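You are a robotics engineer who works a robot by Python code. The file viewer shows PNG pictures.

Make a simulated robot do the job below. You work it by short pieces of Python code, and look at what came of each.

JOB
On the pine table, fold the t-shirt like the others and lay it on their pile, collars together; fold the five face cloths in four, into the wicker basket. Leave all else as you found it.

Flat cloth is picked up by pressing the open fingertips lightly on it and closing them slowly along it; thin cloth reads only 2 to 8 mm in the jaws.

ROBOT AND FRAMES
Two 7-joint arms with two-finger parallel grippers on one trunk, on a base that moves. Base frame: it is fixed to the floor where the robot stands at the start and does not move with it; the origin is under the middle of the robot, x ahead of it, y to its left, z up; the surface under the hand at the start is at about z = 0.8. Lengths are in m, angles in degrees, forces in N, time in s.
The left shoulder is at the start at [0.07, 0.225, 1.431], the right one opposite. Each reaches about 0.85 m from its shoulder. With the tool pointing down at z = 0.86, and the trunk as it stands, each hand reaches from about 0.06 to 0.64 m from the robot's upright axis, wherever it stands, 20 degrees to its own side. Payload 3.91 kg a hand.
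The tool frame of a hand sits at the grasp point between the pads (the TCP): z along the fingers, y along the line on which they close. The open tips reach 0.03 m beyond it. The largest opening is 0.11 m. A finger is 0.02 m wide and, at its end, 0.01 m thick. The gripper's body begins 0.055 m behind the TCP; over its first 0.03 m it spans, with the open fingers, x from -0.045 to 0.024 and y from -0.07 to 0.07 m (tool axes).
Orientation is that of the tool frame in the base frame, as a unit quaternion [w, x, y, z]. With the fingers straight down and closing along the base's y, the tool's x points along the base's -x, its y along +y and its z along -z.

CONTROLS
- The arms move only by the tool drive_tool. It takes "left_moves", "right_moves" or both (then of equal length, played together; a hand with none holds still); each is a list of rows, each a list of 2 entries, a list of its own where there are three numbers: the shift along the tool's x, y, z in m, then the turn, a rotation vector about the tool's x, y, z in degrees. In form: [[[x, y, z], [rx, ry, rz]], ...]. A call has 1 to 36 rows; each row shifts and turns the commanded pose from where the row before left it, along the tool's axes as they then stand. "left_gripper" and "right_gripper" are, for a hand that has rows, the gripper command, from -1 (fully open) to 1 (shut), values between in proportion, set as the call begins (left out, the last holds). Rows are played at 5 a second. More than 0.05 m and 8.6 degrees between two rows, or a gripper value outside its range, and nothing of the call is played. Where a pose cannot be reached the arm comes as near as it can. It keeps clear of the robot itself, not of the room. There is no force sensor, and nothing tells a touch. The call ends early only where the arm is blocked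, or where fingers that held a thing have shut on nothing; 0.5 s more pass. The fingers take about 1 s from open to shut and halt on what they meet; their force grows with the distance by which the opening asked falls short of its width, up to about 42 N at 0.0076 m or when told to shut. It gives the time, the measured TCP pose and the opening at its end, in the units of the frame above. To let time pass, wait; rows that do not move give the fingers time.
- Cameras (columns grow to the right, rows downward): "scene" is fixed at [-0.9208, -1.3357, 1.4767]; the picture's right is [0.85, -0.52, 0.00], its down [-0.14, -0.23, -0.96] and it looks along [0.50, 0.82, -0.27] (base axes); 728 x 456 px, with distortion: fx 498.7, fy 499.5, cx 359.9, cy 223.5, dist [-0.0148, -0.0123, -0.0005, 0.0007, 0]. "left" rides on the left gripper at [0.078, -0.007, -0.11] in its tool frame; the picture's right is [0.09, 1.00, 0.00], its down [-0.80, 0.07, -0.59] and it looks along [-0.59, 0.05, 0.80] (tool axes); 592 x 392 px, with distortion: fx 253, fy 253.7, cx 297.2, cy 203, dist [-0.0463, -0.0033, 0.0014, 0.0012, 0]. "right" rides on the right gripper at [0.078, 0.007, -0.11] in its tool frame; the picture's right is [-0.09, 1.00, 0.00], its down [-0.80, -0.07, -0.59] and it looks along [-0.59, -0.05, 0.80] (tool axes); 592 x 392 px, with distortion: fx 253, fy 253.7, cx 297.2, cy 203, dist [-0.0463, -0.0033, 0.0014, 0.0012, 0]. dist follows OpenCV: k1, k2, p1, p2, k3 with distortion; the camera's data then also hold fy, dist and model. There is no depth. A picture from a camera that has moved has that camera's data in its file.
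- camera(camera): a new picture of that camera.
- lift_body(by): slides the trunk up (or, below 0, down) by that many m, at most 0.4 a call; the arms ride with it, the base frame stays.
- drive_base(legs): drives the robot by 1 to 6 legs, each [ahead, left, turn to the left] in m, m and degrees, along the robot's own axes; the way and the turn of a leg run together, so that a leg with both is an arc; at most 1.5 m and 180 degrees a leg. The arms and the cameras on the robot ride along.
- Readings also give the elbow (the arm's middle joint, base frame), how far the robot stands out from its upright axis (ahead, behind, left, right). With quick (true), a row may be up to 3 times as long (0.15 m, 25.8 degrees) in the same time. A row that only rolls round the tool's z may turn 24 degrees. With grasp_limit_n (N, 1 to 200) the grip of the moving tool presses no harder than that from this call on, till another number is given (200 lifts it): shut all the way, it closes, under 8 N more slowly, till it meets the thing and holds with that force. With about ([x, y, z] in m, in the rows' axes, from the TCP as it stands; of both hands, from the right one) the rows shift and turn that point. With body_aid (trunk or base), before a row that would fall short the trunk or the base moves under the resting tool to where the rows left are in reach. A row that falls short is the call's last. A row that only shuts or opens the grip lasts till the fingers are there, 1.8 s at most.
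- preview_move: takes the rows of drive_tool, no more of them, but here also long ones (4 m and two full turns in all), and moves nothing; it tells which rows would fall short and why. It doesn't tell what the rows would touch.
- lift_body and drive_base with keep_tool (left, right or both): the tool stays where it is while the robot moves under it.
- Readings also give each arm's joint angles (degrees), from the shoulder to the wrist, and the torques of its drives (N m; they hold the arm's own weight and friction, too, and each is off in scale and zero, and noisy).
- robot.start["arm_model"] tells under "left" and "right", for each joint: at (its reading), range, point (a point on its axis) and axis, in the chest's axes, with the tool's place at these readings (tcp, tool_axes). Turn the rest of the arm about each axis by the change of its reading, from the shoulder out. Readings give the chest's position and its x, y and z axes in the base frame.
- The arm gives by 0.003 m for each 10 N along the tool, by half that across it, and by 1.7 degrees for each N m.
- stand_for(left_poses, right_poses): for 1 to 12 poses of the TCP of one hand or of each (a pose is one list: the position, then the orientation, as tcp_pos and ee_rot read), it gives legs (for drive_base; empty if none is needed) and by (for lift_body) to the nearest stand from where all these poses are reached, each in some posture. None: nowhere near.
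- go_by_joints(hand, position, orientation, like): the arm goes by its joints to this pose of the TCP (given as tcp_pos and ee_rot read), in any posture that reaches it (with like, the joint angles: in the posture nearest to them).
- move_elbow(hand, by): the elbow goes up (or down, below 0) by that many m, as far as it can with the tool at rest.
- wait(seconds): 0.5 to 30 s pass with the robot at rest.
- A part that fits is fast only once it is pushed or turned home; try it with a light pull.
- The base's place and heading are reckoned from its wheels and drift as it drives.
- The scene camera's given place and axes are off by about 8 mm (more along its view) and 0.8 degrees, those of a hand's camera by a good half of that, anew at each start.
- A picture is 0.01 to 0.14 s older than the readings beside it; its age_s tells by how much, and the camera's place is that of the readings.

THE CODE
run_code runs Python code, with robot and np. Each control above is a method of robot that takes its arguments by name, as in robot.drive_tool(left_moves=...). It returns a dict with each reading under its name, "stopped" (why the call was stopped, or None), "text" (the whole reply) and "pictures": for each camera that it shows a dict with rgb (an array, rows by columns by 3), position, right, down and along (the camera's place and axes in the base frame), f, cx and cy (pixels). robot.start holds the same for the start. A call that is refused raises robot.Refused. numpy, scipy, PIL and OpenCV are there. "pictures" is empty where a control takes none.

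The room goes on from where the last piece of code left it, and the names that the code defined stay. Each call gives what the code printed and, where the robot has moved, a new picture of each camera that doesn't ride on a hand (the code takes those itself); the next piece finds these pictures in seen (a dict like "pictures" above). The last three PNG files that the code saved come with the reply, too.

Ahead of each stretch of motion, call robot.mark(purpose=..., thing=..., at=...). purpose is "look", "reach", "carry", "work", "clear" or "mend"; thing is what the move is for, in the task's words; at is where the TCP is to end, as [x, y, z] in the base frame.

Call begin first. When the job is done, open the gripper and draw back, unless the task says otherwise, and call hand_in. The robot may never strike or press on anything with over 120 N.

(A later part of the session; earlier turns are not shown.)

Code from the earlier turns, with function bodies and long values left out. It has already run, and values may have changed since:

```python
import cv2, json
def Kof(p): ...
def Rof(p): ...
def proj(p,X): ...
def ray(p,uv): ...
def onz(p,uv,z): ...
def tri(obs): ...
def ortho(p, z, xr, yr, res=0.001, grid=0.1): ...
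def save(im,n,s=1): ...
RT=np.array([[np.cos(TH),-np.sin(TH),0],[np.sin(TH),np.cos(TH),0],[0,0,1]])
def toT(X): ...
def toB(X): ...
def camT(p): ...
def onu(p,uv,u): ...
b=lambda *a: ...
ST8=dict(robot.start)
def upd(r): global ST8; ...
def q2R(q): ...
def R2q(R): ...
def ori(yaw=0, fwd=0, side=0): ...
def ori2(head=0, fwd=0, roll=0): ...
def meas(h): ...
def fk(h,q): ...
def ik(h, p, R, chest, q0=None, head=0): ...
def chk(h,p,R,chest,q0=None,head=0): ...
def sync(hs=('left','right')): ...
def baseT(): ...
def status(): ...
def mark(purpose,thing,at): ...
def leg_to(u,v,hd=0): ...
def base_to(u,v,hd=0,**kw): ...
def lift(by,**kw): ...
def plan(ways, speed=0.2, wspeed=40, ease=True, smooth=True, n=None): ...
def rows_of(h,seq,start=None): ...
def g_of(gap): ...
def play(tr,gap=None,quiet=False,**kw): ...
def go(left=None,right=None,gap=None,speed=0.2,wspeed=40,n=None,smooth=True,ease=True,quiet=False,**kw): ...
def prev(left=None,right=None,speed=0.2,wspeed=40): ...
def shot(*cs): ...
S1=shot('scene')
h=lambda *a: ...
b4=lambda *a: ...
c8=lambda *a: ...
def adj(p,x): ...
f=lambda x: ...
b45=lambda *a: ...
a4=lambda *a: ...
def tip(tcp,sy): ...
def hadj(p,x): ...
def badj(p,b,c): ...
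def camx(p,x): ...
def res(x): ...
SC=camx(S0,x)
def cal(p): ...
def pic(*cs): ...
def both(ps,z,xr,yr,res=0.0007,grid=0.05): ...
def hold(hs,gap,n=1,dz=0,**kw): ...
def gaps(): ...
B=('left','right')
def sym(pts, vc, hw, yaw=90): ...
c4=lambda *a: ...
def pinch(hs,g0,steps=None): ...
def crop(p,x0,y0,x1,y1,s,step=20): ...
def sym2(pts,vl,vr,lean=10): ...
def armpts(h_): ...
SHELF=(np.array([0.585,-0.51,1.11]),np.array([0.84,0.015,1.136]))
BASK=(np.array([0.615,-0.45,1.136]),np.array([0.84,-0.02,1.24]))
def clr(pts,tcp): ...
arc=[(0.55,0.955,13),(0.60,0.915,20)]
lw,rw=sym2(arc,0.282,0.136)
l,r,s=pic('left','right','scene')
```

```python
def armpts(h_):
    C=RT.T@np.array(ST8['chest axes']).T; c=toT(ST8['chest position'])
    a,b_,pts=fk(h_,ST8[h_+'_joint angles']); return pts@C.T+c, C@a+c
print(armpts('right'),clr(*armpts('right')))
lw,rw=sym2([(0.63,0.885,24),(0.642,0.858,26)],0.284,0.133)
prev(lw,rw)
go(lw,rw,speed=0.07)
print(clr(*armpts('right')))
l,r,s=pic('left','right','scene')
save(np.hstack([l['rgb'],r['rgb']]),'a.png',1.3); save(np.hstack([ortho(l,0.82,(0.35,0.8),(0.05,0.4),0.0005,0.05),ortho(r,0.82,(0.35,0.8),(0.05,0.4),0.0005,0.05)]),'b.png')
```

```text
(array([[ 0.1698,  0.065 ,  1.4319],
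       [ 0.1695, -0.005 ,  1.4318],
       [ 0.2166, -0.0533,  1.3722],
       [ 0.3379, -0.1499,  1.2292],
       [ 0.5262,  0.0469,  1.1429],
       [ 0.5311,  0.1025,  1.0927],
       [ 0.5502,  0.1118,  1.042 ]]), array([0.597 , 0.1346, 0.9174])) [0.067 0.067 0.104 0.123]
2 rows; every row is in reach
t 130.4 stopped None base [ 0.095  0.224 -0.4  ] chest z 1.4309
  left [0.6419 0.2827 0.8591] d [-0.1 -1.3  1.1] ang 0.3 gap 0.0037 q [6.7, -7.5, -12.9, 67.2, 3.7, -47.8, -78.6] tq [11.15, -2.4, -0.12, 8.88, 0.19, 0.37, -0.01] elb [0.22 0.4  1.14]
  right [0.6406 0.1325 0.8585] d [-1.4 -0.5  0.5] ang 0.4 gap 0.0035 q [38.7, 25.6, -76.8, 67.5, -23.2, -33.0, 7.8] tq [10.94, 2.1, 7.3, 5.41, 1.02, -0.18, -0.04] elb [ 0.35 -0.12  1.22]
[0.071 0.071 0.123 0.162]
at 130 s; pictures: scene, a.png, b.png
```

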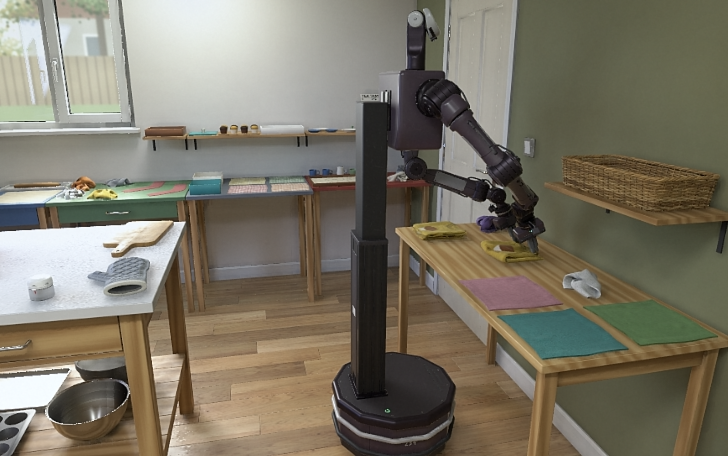

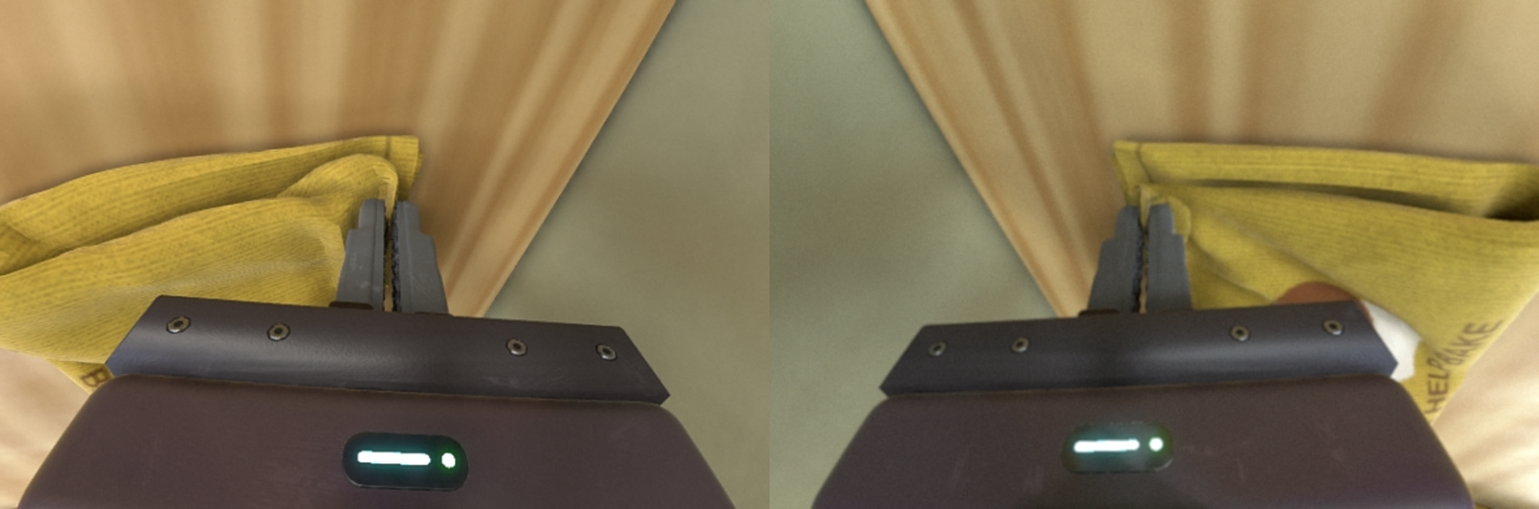

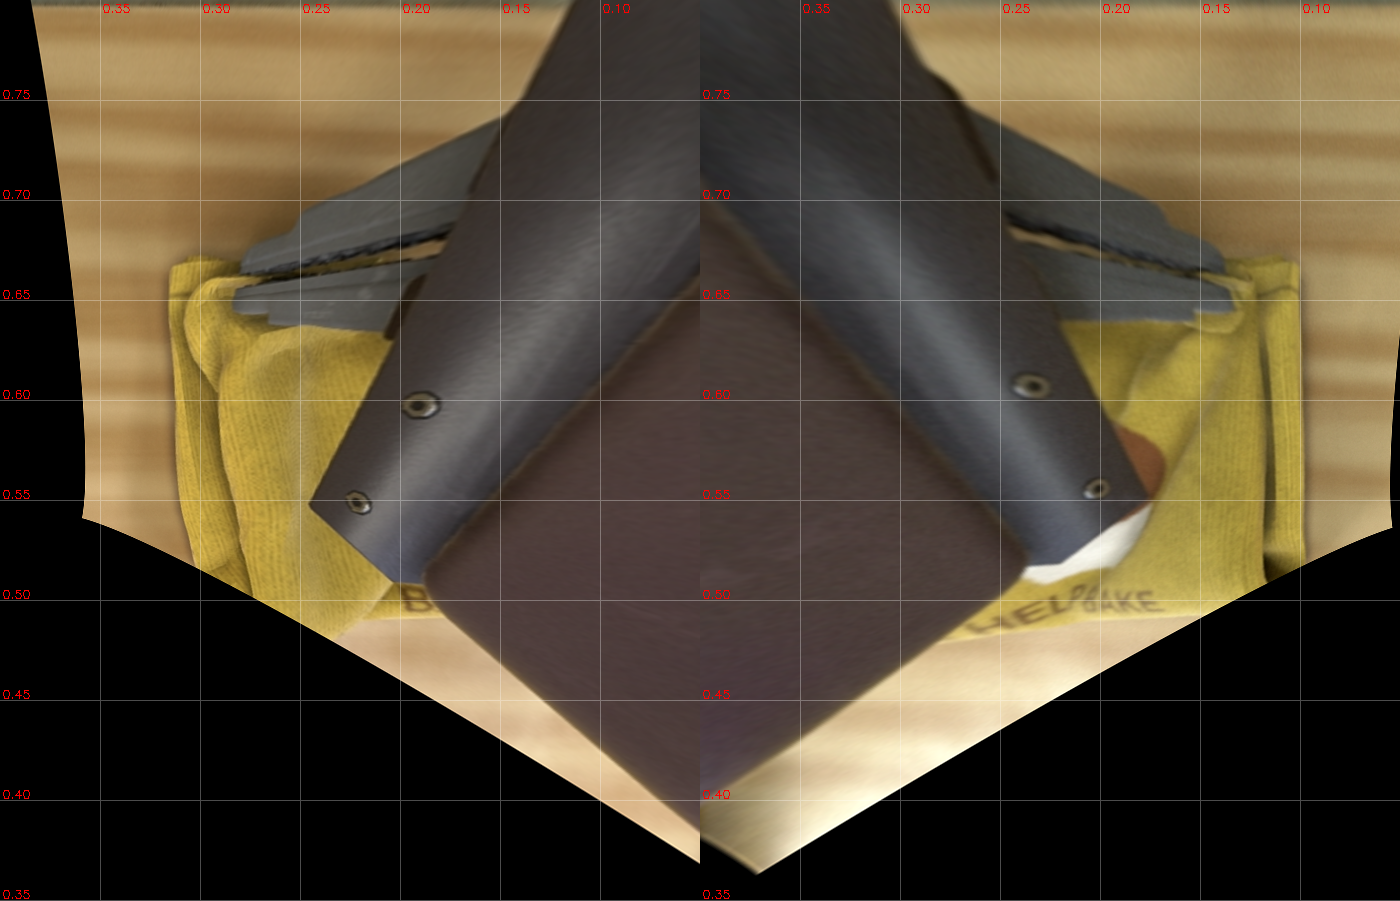

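```python
mark('clear','t-shirt',[0.50,0.125,0.95])
hold(B,0.03)
lw,rw=sym2([(0.662,0.858,26),(0.684,0.858,28),(0.68,0.88,28)],0.286,0.13)
lw+=[([0.60,0.31,0.915],ori(-90,15,-10)),([0.52,0.32,0.94],ori(-90,0,-10))]
rw+=[([0.60,0.125,0.915],ori(90,18,10)),([0.52,0.10,0.94],ori(90,0,10))]
prev(lw,rw)
go(lw,rw,speed=0.1)
l,r,s=pic('left','right','scene')
save(np.hstack([crop(l,150,30,450,250,2.5),crop(r,150,30,450,250,2.5)]),'a.png'); save(np.hstack([ortho(l,0.82,(0.35,0.8),(0.05,0.4),0.0005,0.05),ortho(r,0.82,(0.35,0.8),(0.05,0.4),0.0005,0.05)]),'b.png'); save(s['rgb'][205:290,390:570],'c.png',8)
```

```text
8 rows; every row is in reach
STOPPED t: 135.6
left_tcp_pos: [0.7267, 0.0583, 0.8907]
left_ee_rot: [0.227, 0.78, 0.581, 0.055]
left_finger_gap: 0.0297
left_joint angles: [45.9, 23.0, -79.3, 65.7, -30.6, -32.6, 15.6]
left_joint torques: [16.56, 0.93, 7.05, 4.76, 1.05, -0.01, 0.01]
left_elbow: [0.531, 0.395, 1.237]
right_tcp_pos: [0.6737, -0.0921, 0.8892]
right_ee_rot: [0.202, -0.55, 0.8, -0.13]
right_finger_gap: 0.0306
right_joint angles: [42.1, 25.9, -74.3, 67.8, -29.0, -33.2, 9.8]
right_joint torques: [12.06, -0.41, 7.9, 5.46, 0.79, 0.24, -0.05]
right_elbow: [0.301, -0.227, 1.229]
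left joints allow a turn about the tool's z of: [240.0, -200.0]
right joints allow a turn about the tool's z of: [190.0, -240.0]
trunk travel left (down, up): [-0.927, 0.013]
robot x, y, heading: [0.1618, 0.1818, -19.1]
stands out: [0.61, 0.26, 0.4, 0.42]
chest position: [0.1708, 0.1754, 1.4315]
chest axes: [[0.9457, -0.325, -0.0047], [0.325, 0.9457, 0.0006], [0.0042, -0.0021, 1.0]]
stopped in row 7 (right hand): the arm was blocked; the commanded pose is now the measured one
t 135.6 stopped stopped in row 7 (right hand): the arm was blocked; the commanded pose is now the measured one base [ 0.095  0.224 -0.4  ] chest z 1.4315
  left [0.6696 0.2882 0.8907] d [149.6 -31.8 -49.3] ang 25.1 gap 0.0297 q [45.9, 23.0, -79.3, 65.7, -30.6, -32.6, 15.6] tq [16.56, 0.93, 7.05, 4.76, 1.05, -0.01, 0.01] elb [0.38 0.54 1.24]
  right [0.6677 0.1288 0.8892] d [147.7  28.8 -50.8] ang 25.9 gap 0.0306 q [42.1, 25.9, -74.3, 67.8, -29.0, -33.2, 9.8] tq [12.06, -0.41, 7.9, 5.46, 0.79, 0.24, -0.05] elb [ 0.36 -0.12  1.23]
Traceback (most recent call last):
  File "code45", line 8, in <module>
    go(lw,rw,speed=0.1)
    ~~^^^^^^^^^^^^^^^^^
  File "code6", line 73, in go
    return play(plan(ways,speed,wspeed,ease,smooth,n),gap,quiet,**kw)
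  File "code6", line 68, in play
    print('STOPPED',r['text']); status(); sync(tr.keys()); raise RuntimeError('stopped')
                                                           ^^^^^^^^^^^^^^^^^^^^^^^^^^^^^
RuntimeError: stopped
at 136 s; pictures: scene
```

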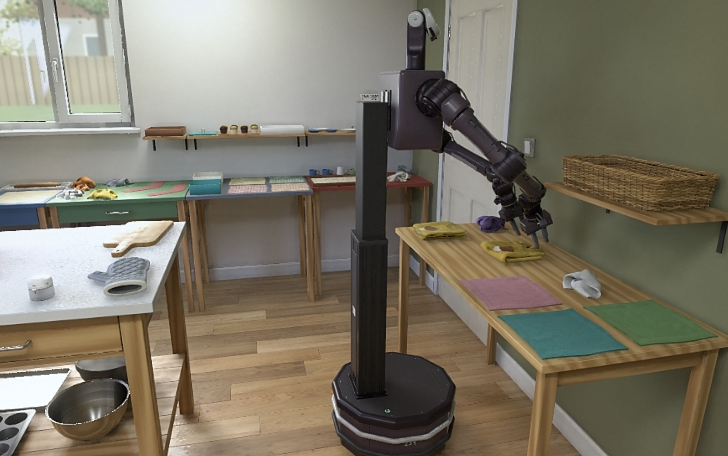

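```python
print(armpts('right'),clr(*armpts('right')))
l,r,s=pic('left','right','scene')
save(crop(s,470,120,728,290,5),'a.png')
d=np.abs(s['rgb'].astype(int)-S1['rgb'].astype(int)).sum(2)
print('basket diff',d[152:212,560:720].mean(), 'wall diff',d[100:140,580:720].mean())
g=lambda p: cv2.cvtColor(p['rgb'][150:215,556:724],cv2.COLOR_RGB2GRAY).astype(np.float32)
print(cv2.phaseCorrelate(g(s),g(S1)))
save(np.hstack([l['rgb'],r['rgb']]),'b.png',1.3)
```

```text
(array([[ 0.1716,  0.0652,  1.4314],
       [ 0.1713, -0.0048,  1.4313],
       [ 0.2252, -0.0443,  1.3711],
       [ 0.3608, -0.1192,  1.2279],
       [ 0.5612,  0.0468,  1.1099],
       [ 0.5824,  0.0974,  1.0587],
       [ 0.6067,  0.1064,  1.0102]]), array([0.6662, 0.1283, 0.891 ])) [0.04  0.04  0.097 0.135]
basket diff 5.5363541666666665 wall diff 5.029285714285714
((-0.00724805699054798, -0.005056699823384747), 0.9493138777620999)
at 136 s; pictures: a.png, b.png
```

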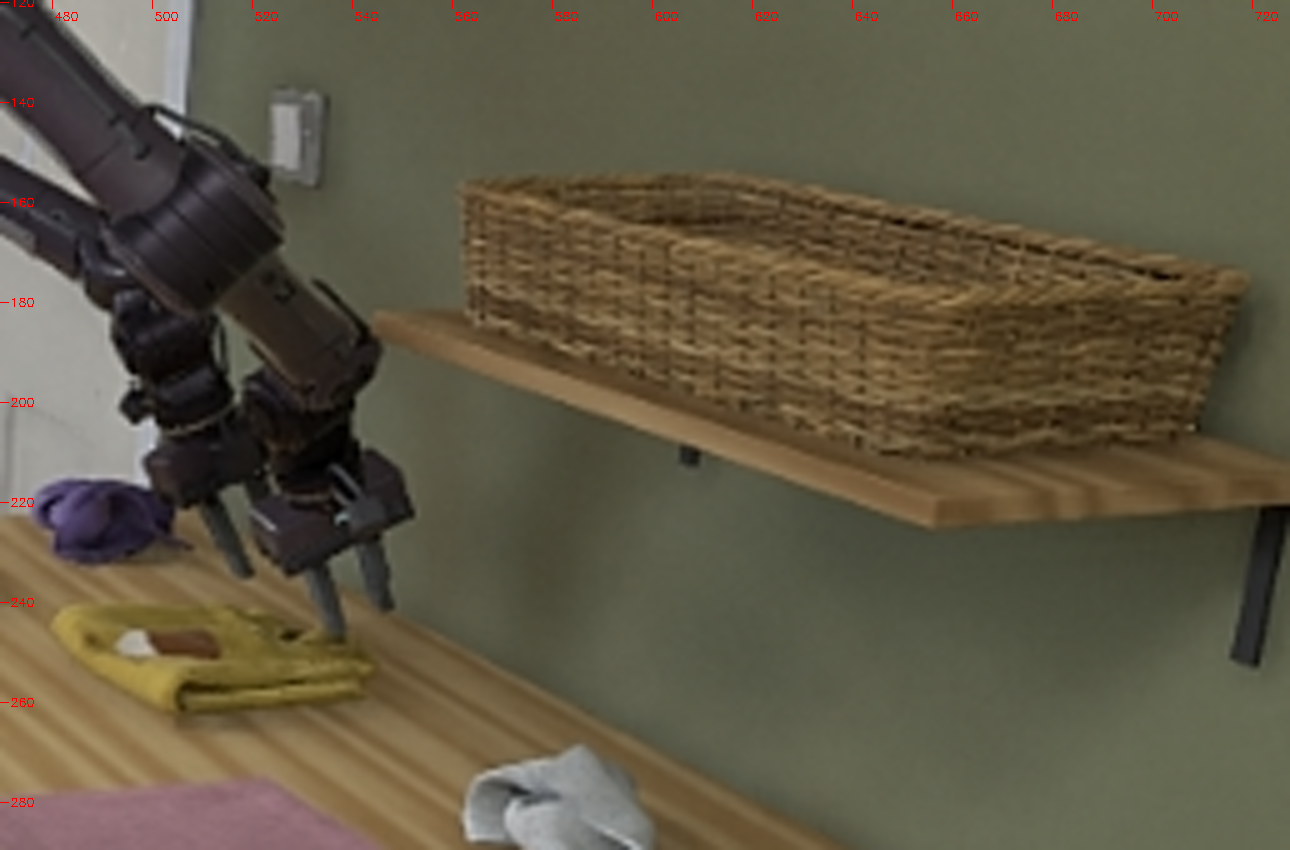

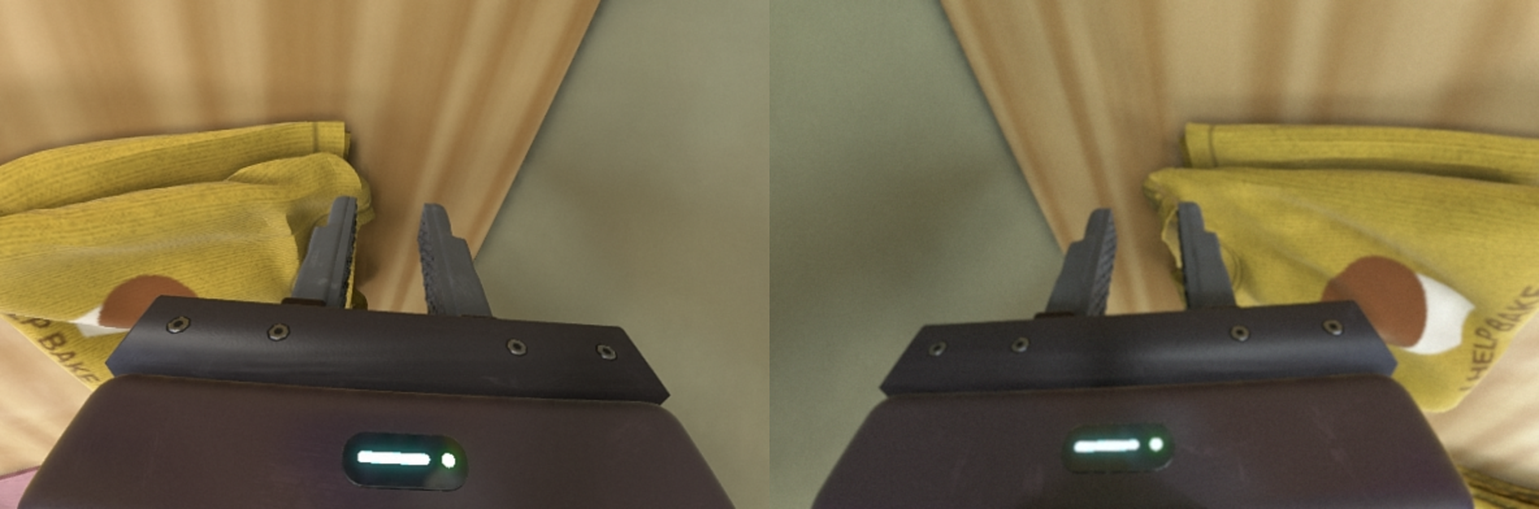

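```python
mark('mend','t-shirt',[0.50,0.11,0.94])
upd(robot.move_elbow(hand='right',by=-0.07)); sync(); status(); print(clr(*armpts('right')))
```

```text
t 137.0 stopped None base [ 0.095  0.224 -0.4  ] chest z 1.4315
  left [0.6689 0.2899 0.891 ] d [0. 0. 0.] ang 0.0 gap 0.0297 q [45.9, 23.1, -79.4, 65.8, -30.5, -32.6, 15.6] tq [17.02, -0.21, 7.19, 4.34, 1.06, 0.17, -0.04] elb [0.38 0.55 1.24]
  right [0.667  0.1303 0.8899] d [0. 0. 0.] ang 0.0 gap 0.0306 q [20.3, 15.0, -36.7, 68.6, -23.0, -46.1, -29.1] tq [10.72, 0.05, 4.19, 8.68, 0.62, 0.44, 0.07] elb [ 0.28 -0.07  1.16]
[0.063 0.063 0.098 0.136]
at 137 s; pictures: scene
```

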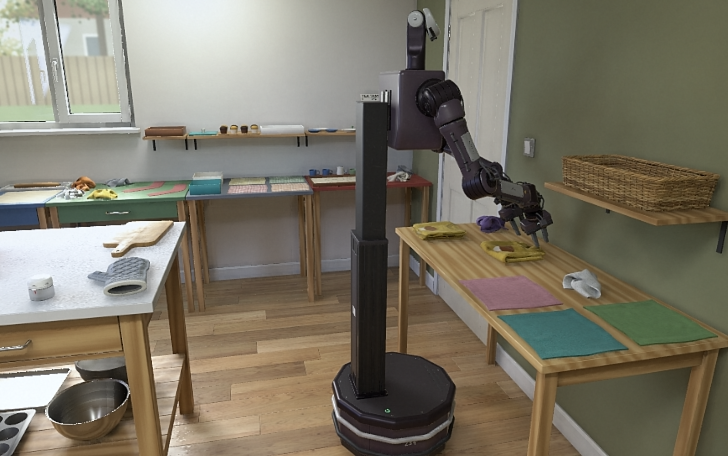

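```python
mark('reach','folded t-shirt',[0.47,0.11,0.94])
lw=[([0.61,0.29,0.895],ori(-90,24,-10)),([0.52,0.30,0.92],ori(-90,18,-10)),([0.47,0.31,0.945],ori(-90,15,-10))]
rw=[([0.61,0.135,0.892],ori(90,25,10)),([0.52,0.13,0.915],ori(90,20,10)),([0.47,0.11,0.945],ori(90,15,10))]
prev(lw,rw)
go(lw,rw,gap=0.055,speed=0.12)
l,r,s=pic('left','right','scene')
save(np.hstack([crop(l,150,30,450,250,2.5),crop(r,150,30,450,250,2.5)]),'a.png'); save(np.hstack([ortho(l,0.82,(0.35,0.8),(0.05,0.4),0.0005,0.05),ortho(r,0.82,(0.35,0.8),(0.05,0.4),0.0005,0.05)]),'b.png'); save(s['rgb'][205:290,390:570],'c.png',8)
print('island',onz(SC,[[186,222],[150,308]],0.9),onz(SC,[[186,412]],0))
```

```text
6 rows; every row is in reach
t 139.9 stopped None base [ 0.095  0.224 -0.4  ] chest z 1.4319
  left [0.4691 0.3076 0.9449] d [-0.9 -2.4 -0.1] ang 0.5 gap 0.0548 q [35.0, 43.5, -76.4, 108.9, -48.0, -48.4, 36.5] tq [10.59, 2.02, 6.81, 5.84, 0.52, -0.05, 0.04] elb [0.31 0.64 1.25]
  right [0.4706 0.1098 0.9448] d [ 0.6 -0.2 -0.2] ang 0.4 gap 0.0554 q [-10.7, 22.3, -21.0, 110.0, -45.9, -65.5, -14.2] tq [4.29, 0.99, 2.89, 9.01, 0.31, 0.24, -0.01] elb [ 0.13 -0.11  1.15]
island [[-0.7283  0.6537  0.9   ]
 [-0.729  -0.2379  0.9   ]] [[-0.8073  0.5782  0.    ]]
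at 140 s; pictures: scene, a.png, b.png, c.png
```

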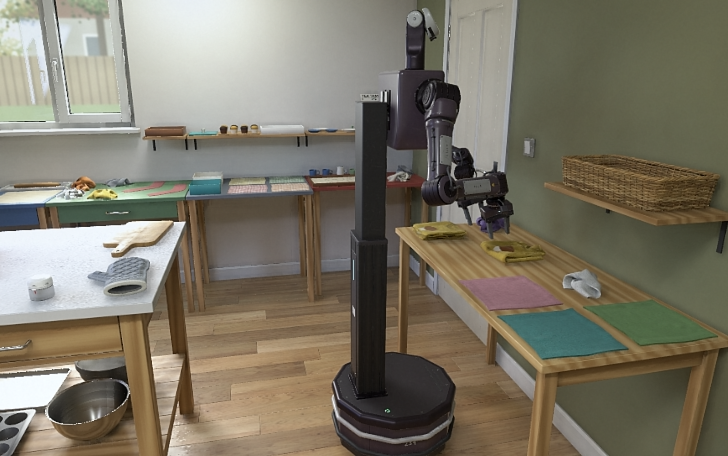

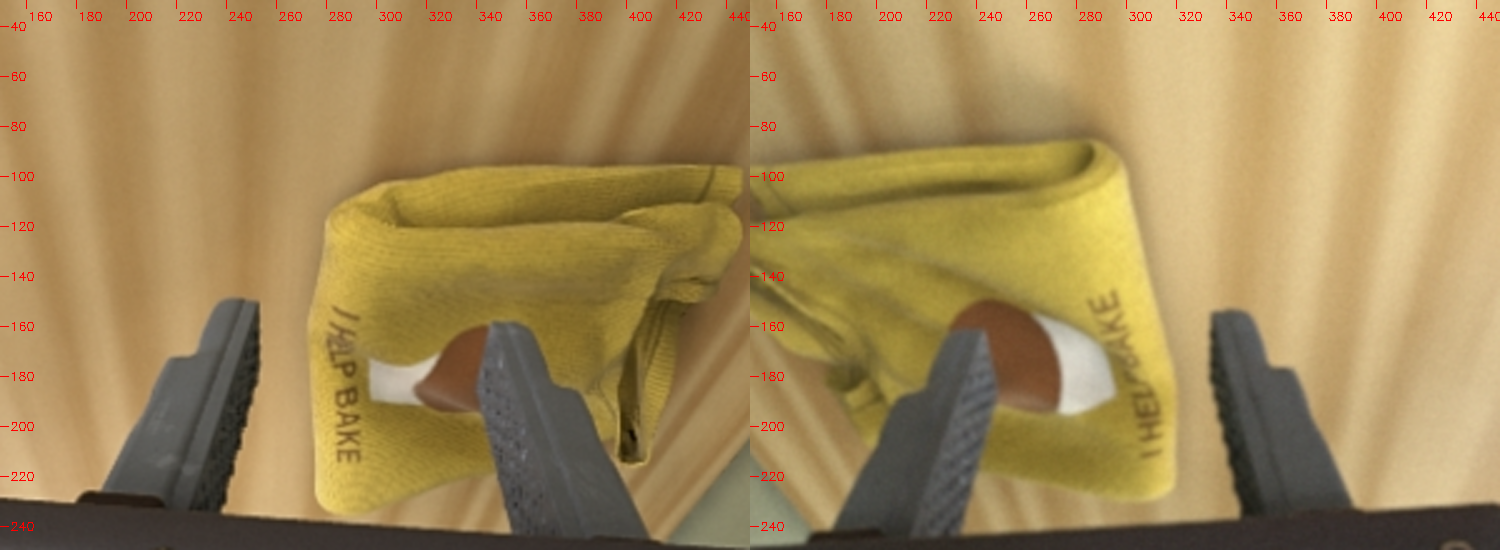

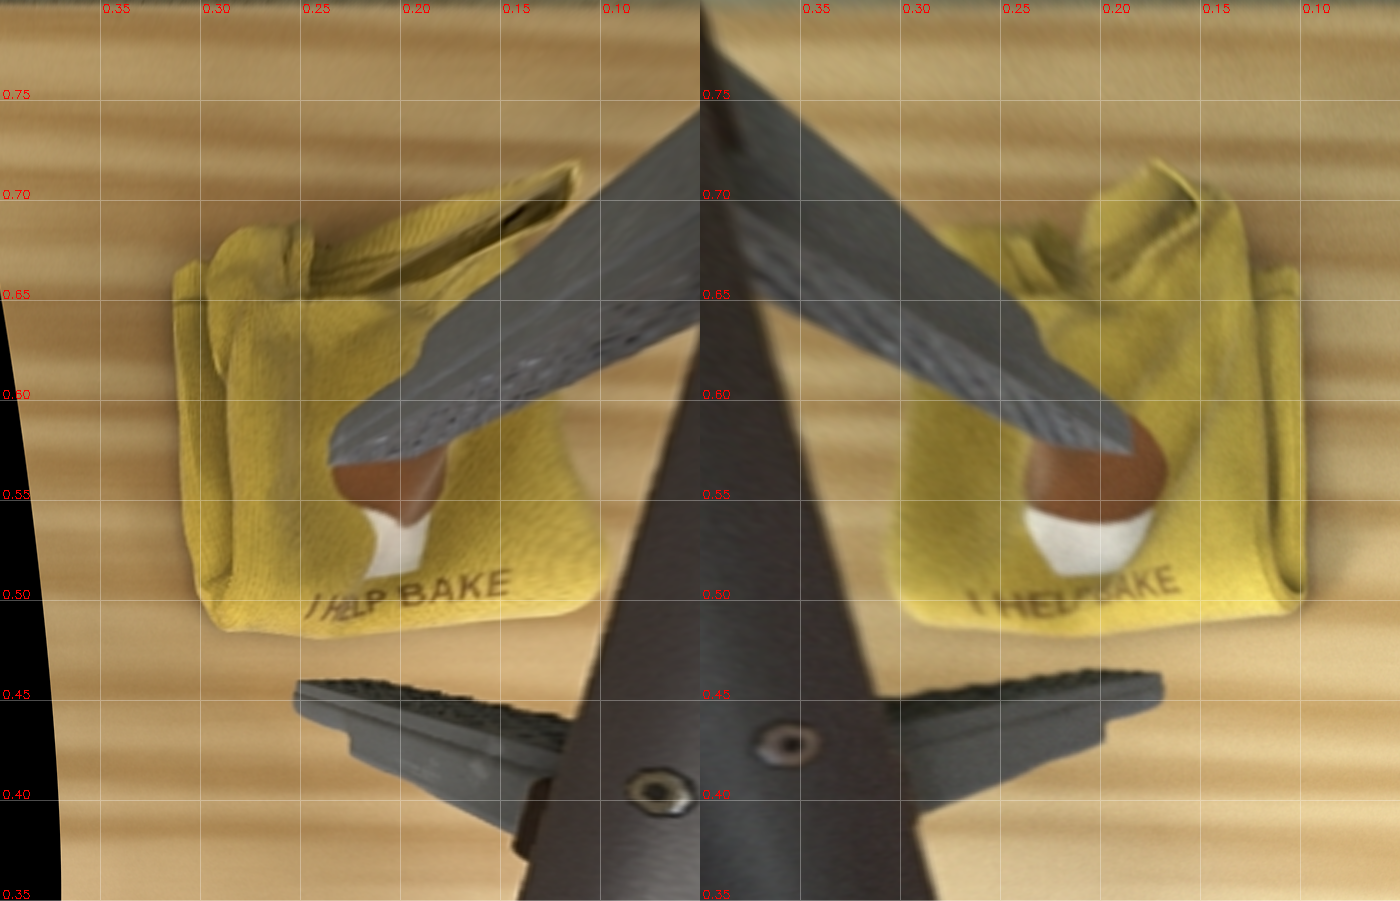

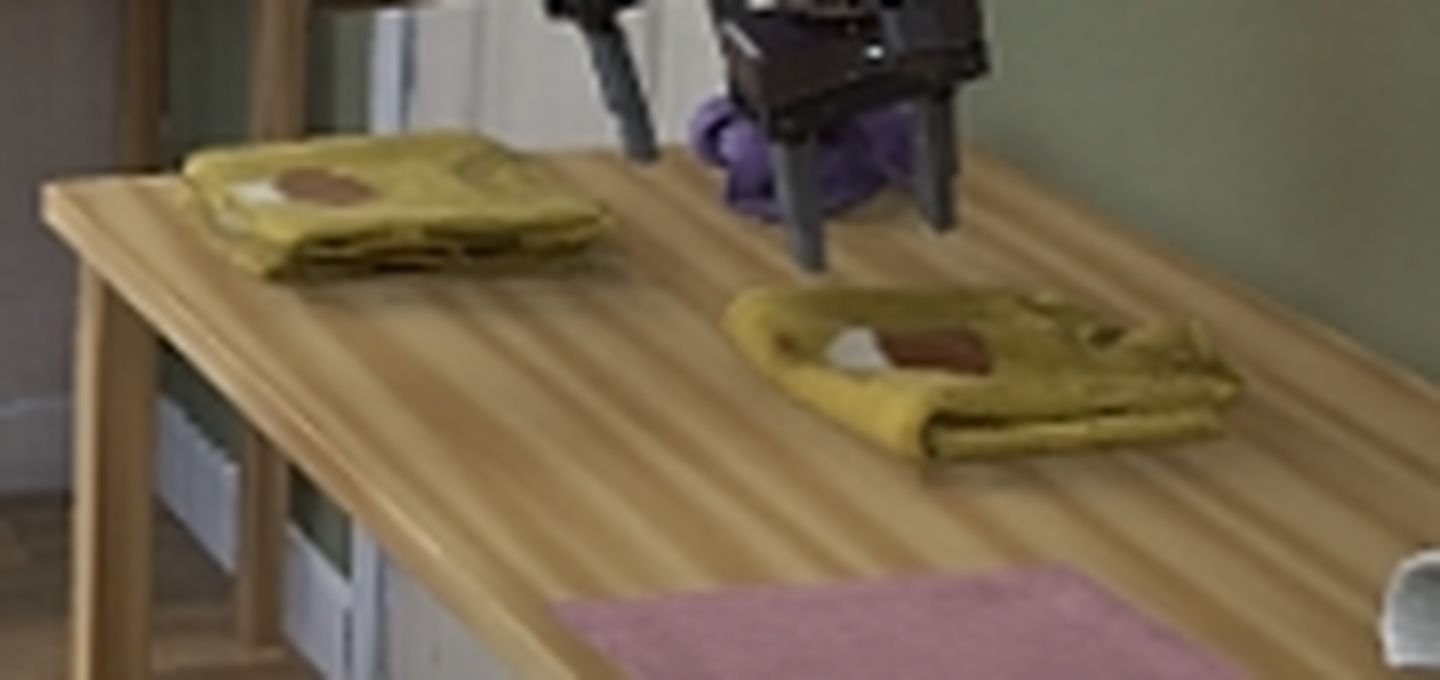

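```python
OL=ori(-90,15,-10); OR=ori(90,15,10)
lw=[([0.495,0.283,0.885],OL),([0.497,0.281,0.840],OL)]
rw=[([0.50,0.128,0.885],OR),([0.504,0.130,0.840],OR)]
mark('reach','folded t-shirt',rw[-1][0])
go(lw,rw,speed=0.1)
l,r=pic('left','right'); a=np.hstack([crop(l,150,30,450,250,2.3),crop(r,150,30,450,250,2.3)])
hold(B,0.038,dz=-0.0025); hold(B,0.022,dz=-0.002); hold(B,0.0,dz=-0.001); status()
l,r=pic('left','right')
save(np.vstack([a,np.hstack([crop(l,150,30,450,250,2.3),crop(r,150,30,450,250,2.3)])]),'a.png')
```

```text
t 141.5 stopped None base [ 0.095  0.224 -0.4  ] chest z 1.4318
  left [0.4966 0.2787 0.8401] d [-0.4 -2.3  0.1] ang 0.5 gap 0.0548 q [34.4, 30.8, -85.2, 84.4, -28.9, -41.2, 22.1] tq [11.04, 1.34, 5.69, 5.41, 0.58, 0.17, -0.03] elb [0.32 0.58 1.21]
  right [0.5048 0.1292 0.8398] d [ 0.8 -0.8 -0.2] ang 0.5 gap 0.0554 q [1.4, 22.1, -38.1, 85.5, -24.1, -51.4, -24.3] tq [5.65, 0.6, 3.37, 9.42, 0.27, 0.23, -0.01] elb [ 0.19 -0.11  1.15]
t 144.7 stopped None base [ 0.095  0.224 -0.4  ] chest z 1.4319
  left [0.4964 0.2779 0.8364] d [-0.6 -3.1  1.9] ang 0.5 gap 0.0077 q [34.2, 30.3, -85.5, 83.4, -28.1, -40.8, 21.6] tq [9.48, 1.15, 4.57, 4.55, -0.05, 0.16, 0.05] elb [0.32 0.58 1.21]
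  right [0.5052 0.1295 0.8377] d [ 1.2 -0.5  3.2] ang 0.5 gap 0.007 q [1.7, 22.0, -38.4, 84.8, -23.7, -50.8, -24.6] tq [3.72, 1.4, 2.55, 5.81, -0.09, -0.2, 0.11] elb [ 0.19 -0.11  1.15]
at 146 s; pictures: scene, a.png
```

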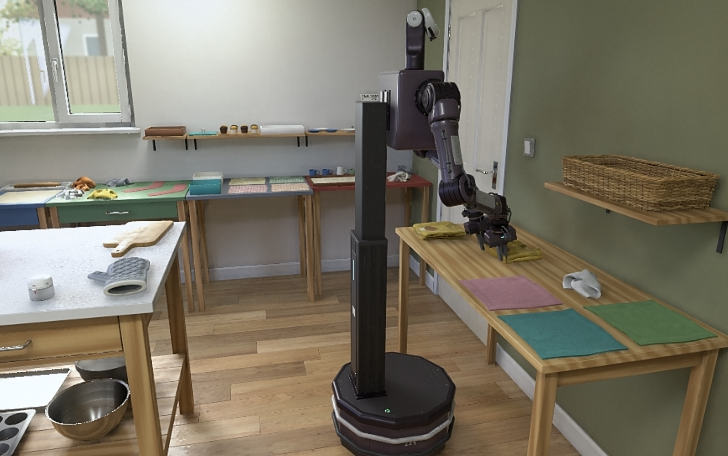

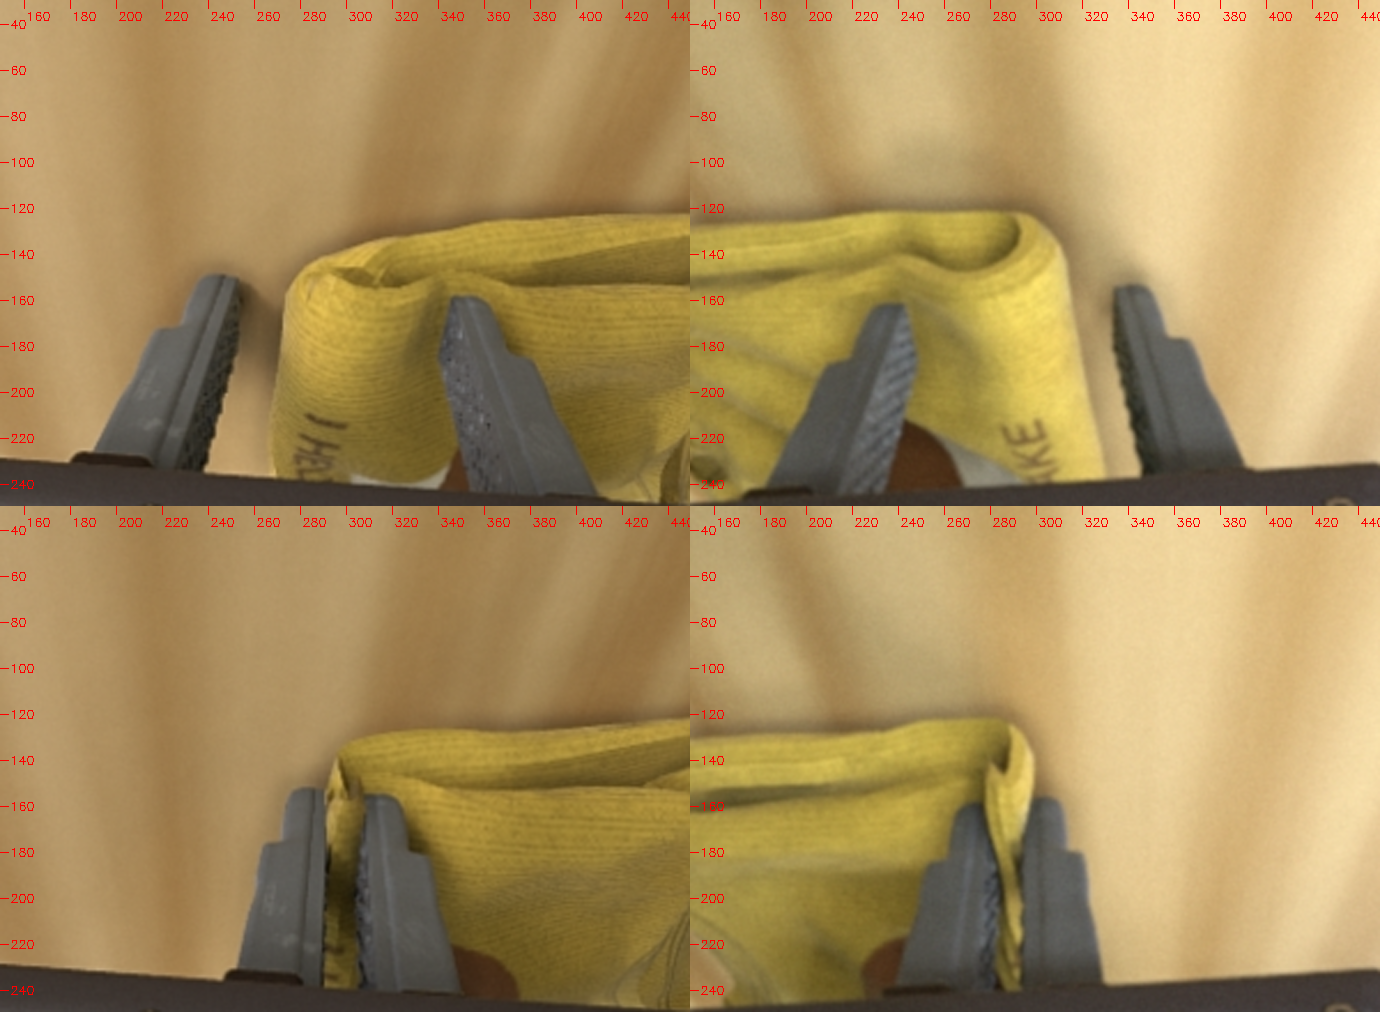

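```python
lw,rw=sym2([(0.505,0.88,20),(0.515,0.98,32),(0.52,1.065,42)],0.282,0.129)
prev(lw,rw)
mark('carry','folded t-shirt',[0.31,0.46,0.87])
go(lw,rw,speed=0.12)
print(clr(*armpts('right')))
l,r,s=pic('left','right','scene')
save(np.hstack([l['rgb'],r['rgb']]),'a.png',1.3); save(s['rgb'][165:290,390:600],'c.png',7)
```

```text
6 rows; every row is in reach
t 150.1 stopped None base [ 0.095  0.224 -0.4  ] chest z 1.4321
  left [0.5189 0.2793 1.0648] d [-1.1 -2.7 -0.2] ang 0.1 gap 0.0075 q [46.3, 46.7, -89.6, 124.5, -11.9, -70.3, 18.3] tq [10.93, 1.91, 7.36, 5.52, 1.1, -0.13, 0.02] elb [0.33 0.65 1.28]
  right [0.5198 0.1282 1.0648] d [-0.2 -0.8 -0.2] ang 0.3 gap 0.0068 q [7.4, 44.9, -57.0, 126.7, 15.8, -65.1, -31.9] tq [5.85, 4.23, 6.05, 9.28, 0.92, 0.62, -0.02] elb [ 0.21 -0.2   1.21]
[0.251 0.225 0.187 0.138]
at 151 s; pictures: scene, a.png, c.png
```

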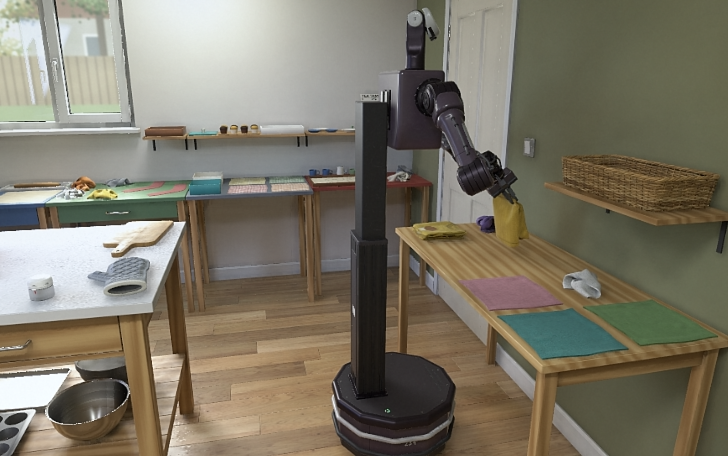

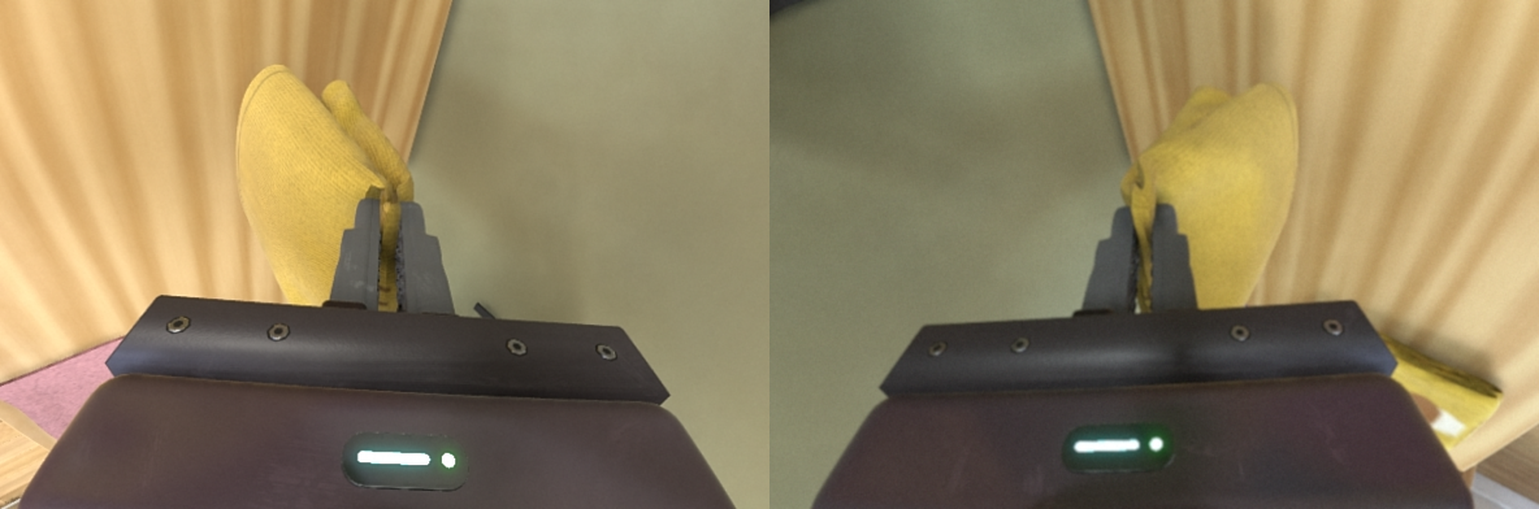

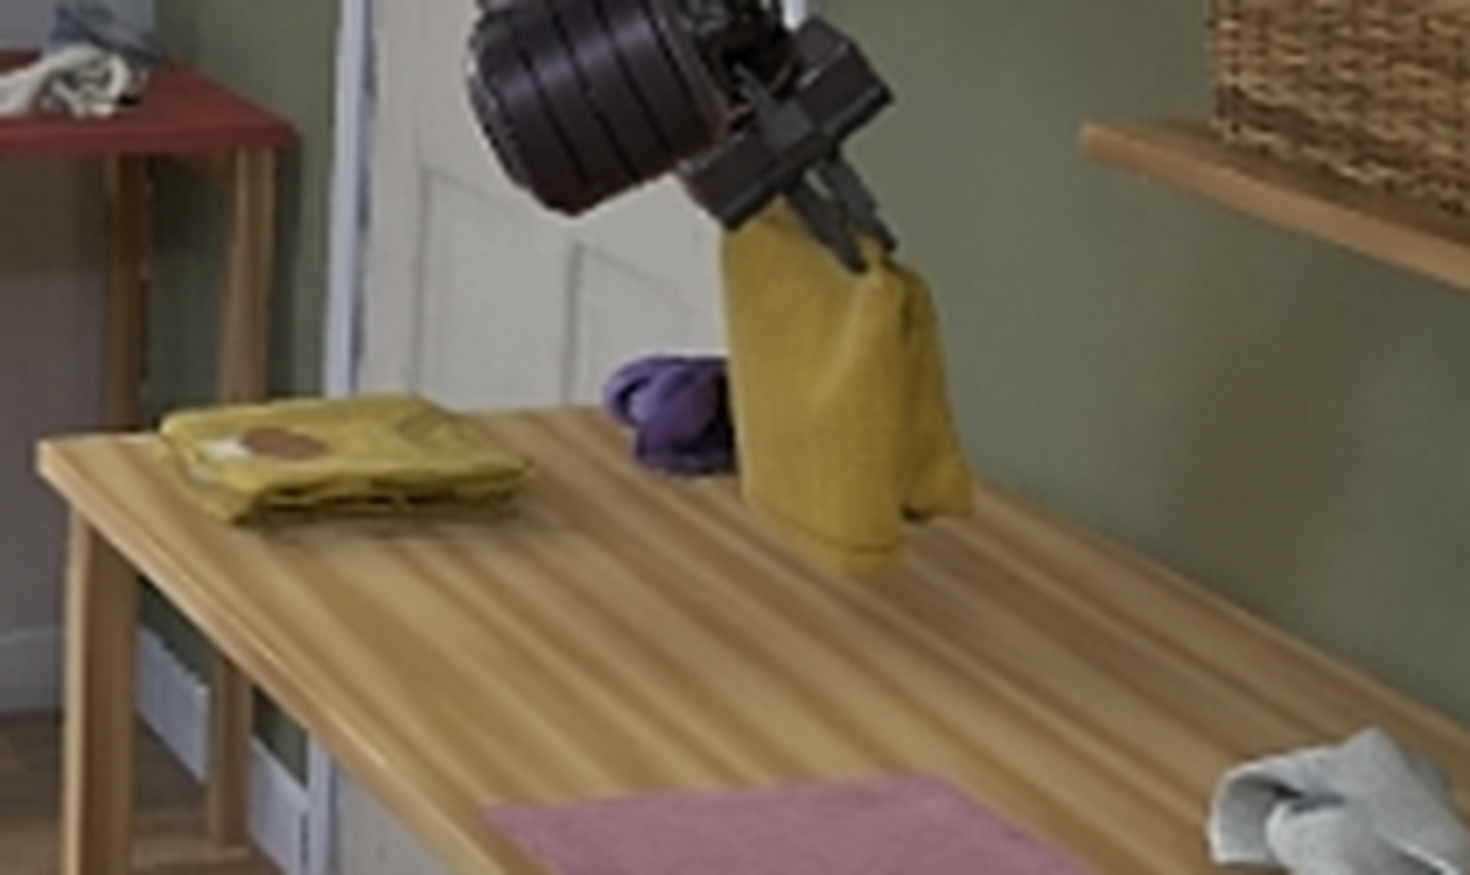

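```python
c7=lambda *a: np.array(a)/7+[390,165]-0.43
def onv(p,uv,v):
    d=ray(p,uv); o=np.array(p['position']); return o+d*((v-o[1])/d[:,1])[:,None]
print(onv(s,c7([860,575],[970,515],[880,262]),0.115), onv(s,c7([745,505]),0.29))
print(tri([(r,((1268-770)/1.3,85/1.3)),(s,c7(870,572))]))
print('pile',onv(s,c7([235,522],[262,485],[530,462]),0.442),onv(s,c7([165,415],[410,397]),0.63))
```

```text
[[0.5411 0.115  0.8631]
 [0.6062 0.115  0.8933]
 [0.5375 0.115  1.0423]] [[0.5628 0.29   0.8498]]
(array([0.5617, 0.1307, 0.8593]), [array([4.2, 1.6]), array([ 1.2, -0.2])])
pile [[0.2915 0.442  0.8124]
 [0.3088 0.442  0.8357]
 [0.4912 0.442  0.8383]] [[0.3075 0.63   0.8304]
 [0.4863 0.63   0.8317]]
at 151 s; pictures: none, as the robot has not moved
```

```python
mark('carry','folded t-shirt',[0.365,0.44,1.065])
base_to(-0.05,0.535,0)
l,r,s=pic('left','right','scene')
save(np.hstack([l['rgb'],r['rgb']]),'a.png',1.3); save(s['rgb'][165:290,370:580],'c.png',7)
save(np.hstack([ortho(l,0.835,(0.2,0.7),(0.35,0.75),0.0006,0.05),ortho(r,0.835,(0.2,0.7),(0.35,0.75),0.0006,0.05)]),'b.png')
```

```text
t 154.3 stopped None base [-0.054  0.542  0.3  ] chest z 1.4321
  left [0.371  0.6041 1.0648] d [0. 0. 0.] ang 0.0 gap 0.0075 q [46.3, 46.7, -89.6, 124.5, -11.8, -70.2, 18.3] tq [10.77, 1.7, 7.69, 5.46, 1.04, -0.08, 0.03] elb [0.18 0.97 1.28]
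  right [0.3739 0.4532 1.065 ] d [0. 0. 0.] ang 0.0 gap 0.0068 q [7.5, 44.8, -57.1, 126.6, 15.9, -65.0, -32.0] tq [5.04, 3.58, 6.31, 8.41, 0.78, 0.55, 0.08] elb [0.06 0.12 1.21]
at 155 s; pictures: scene, a.png, c.png, b.png
```

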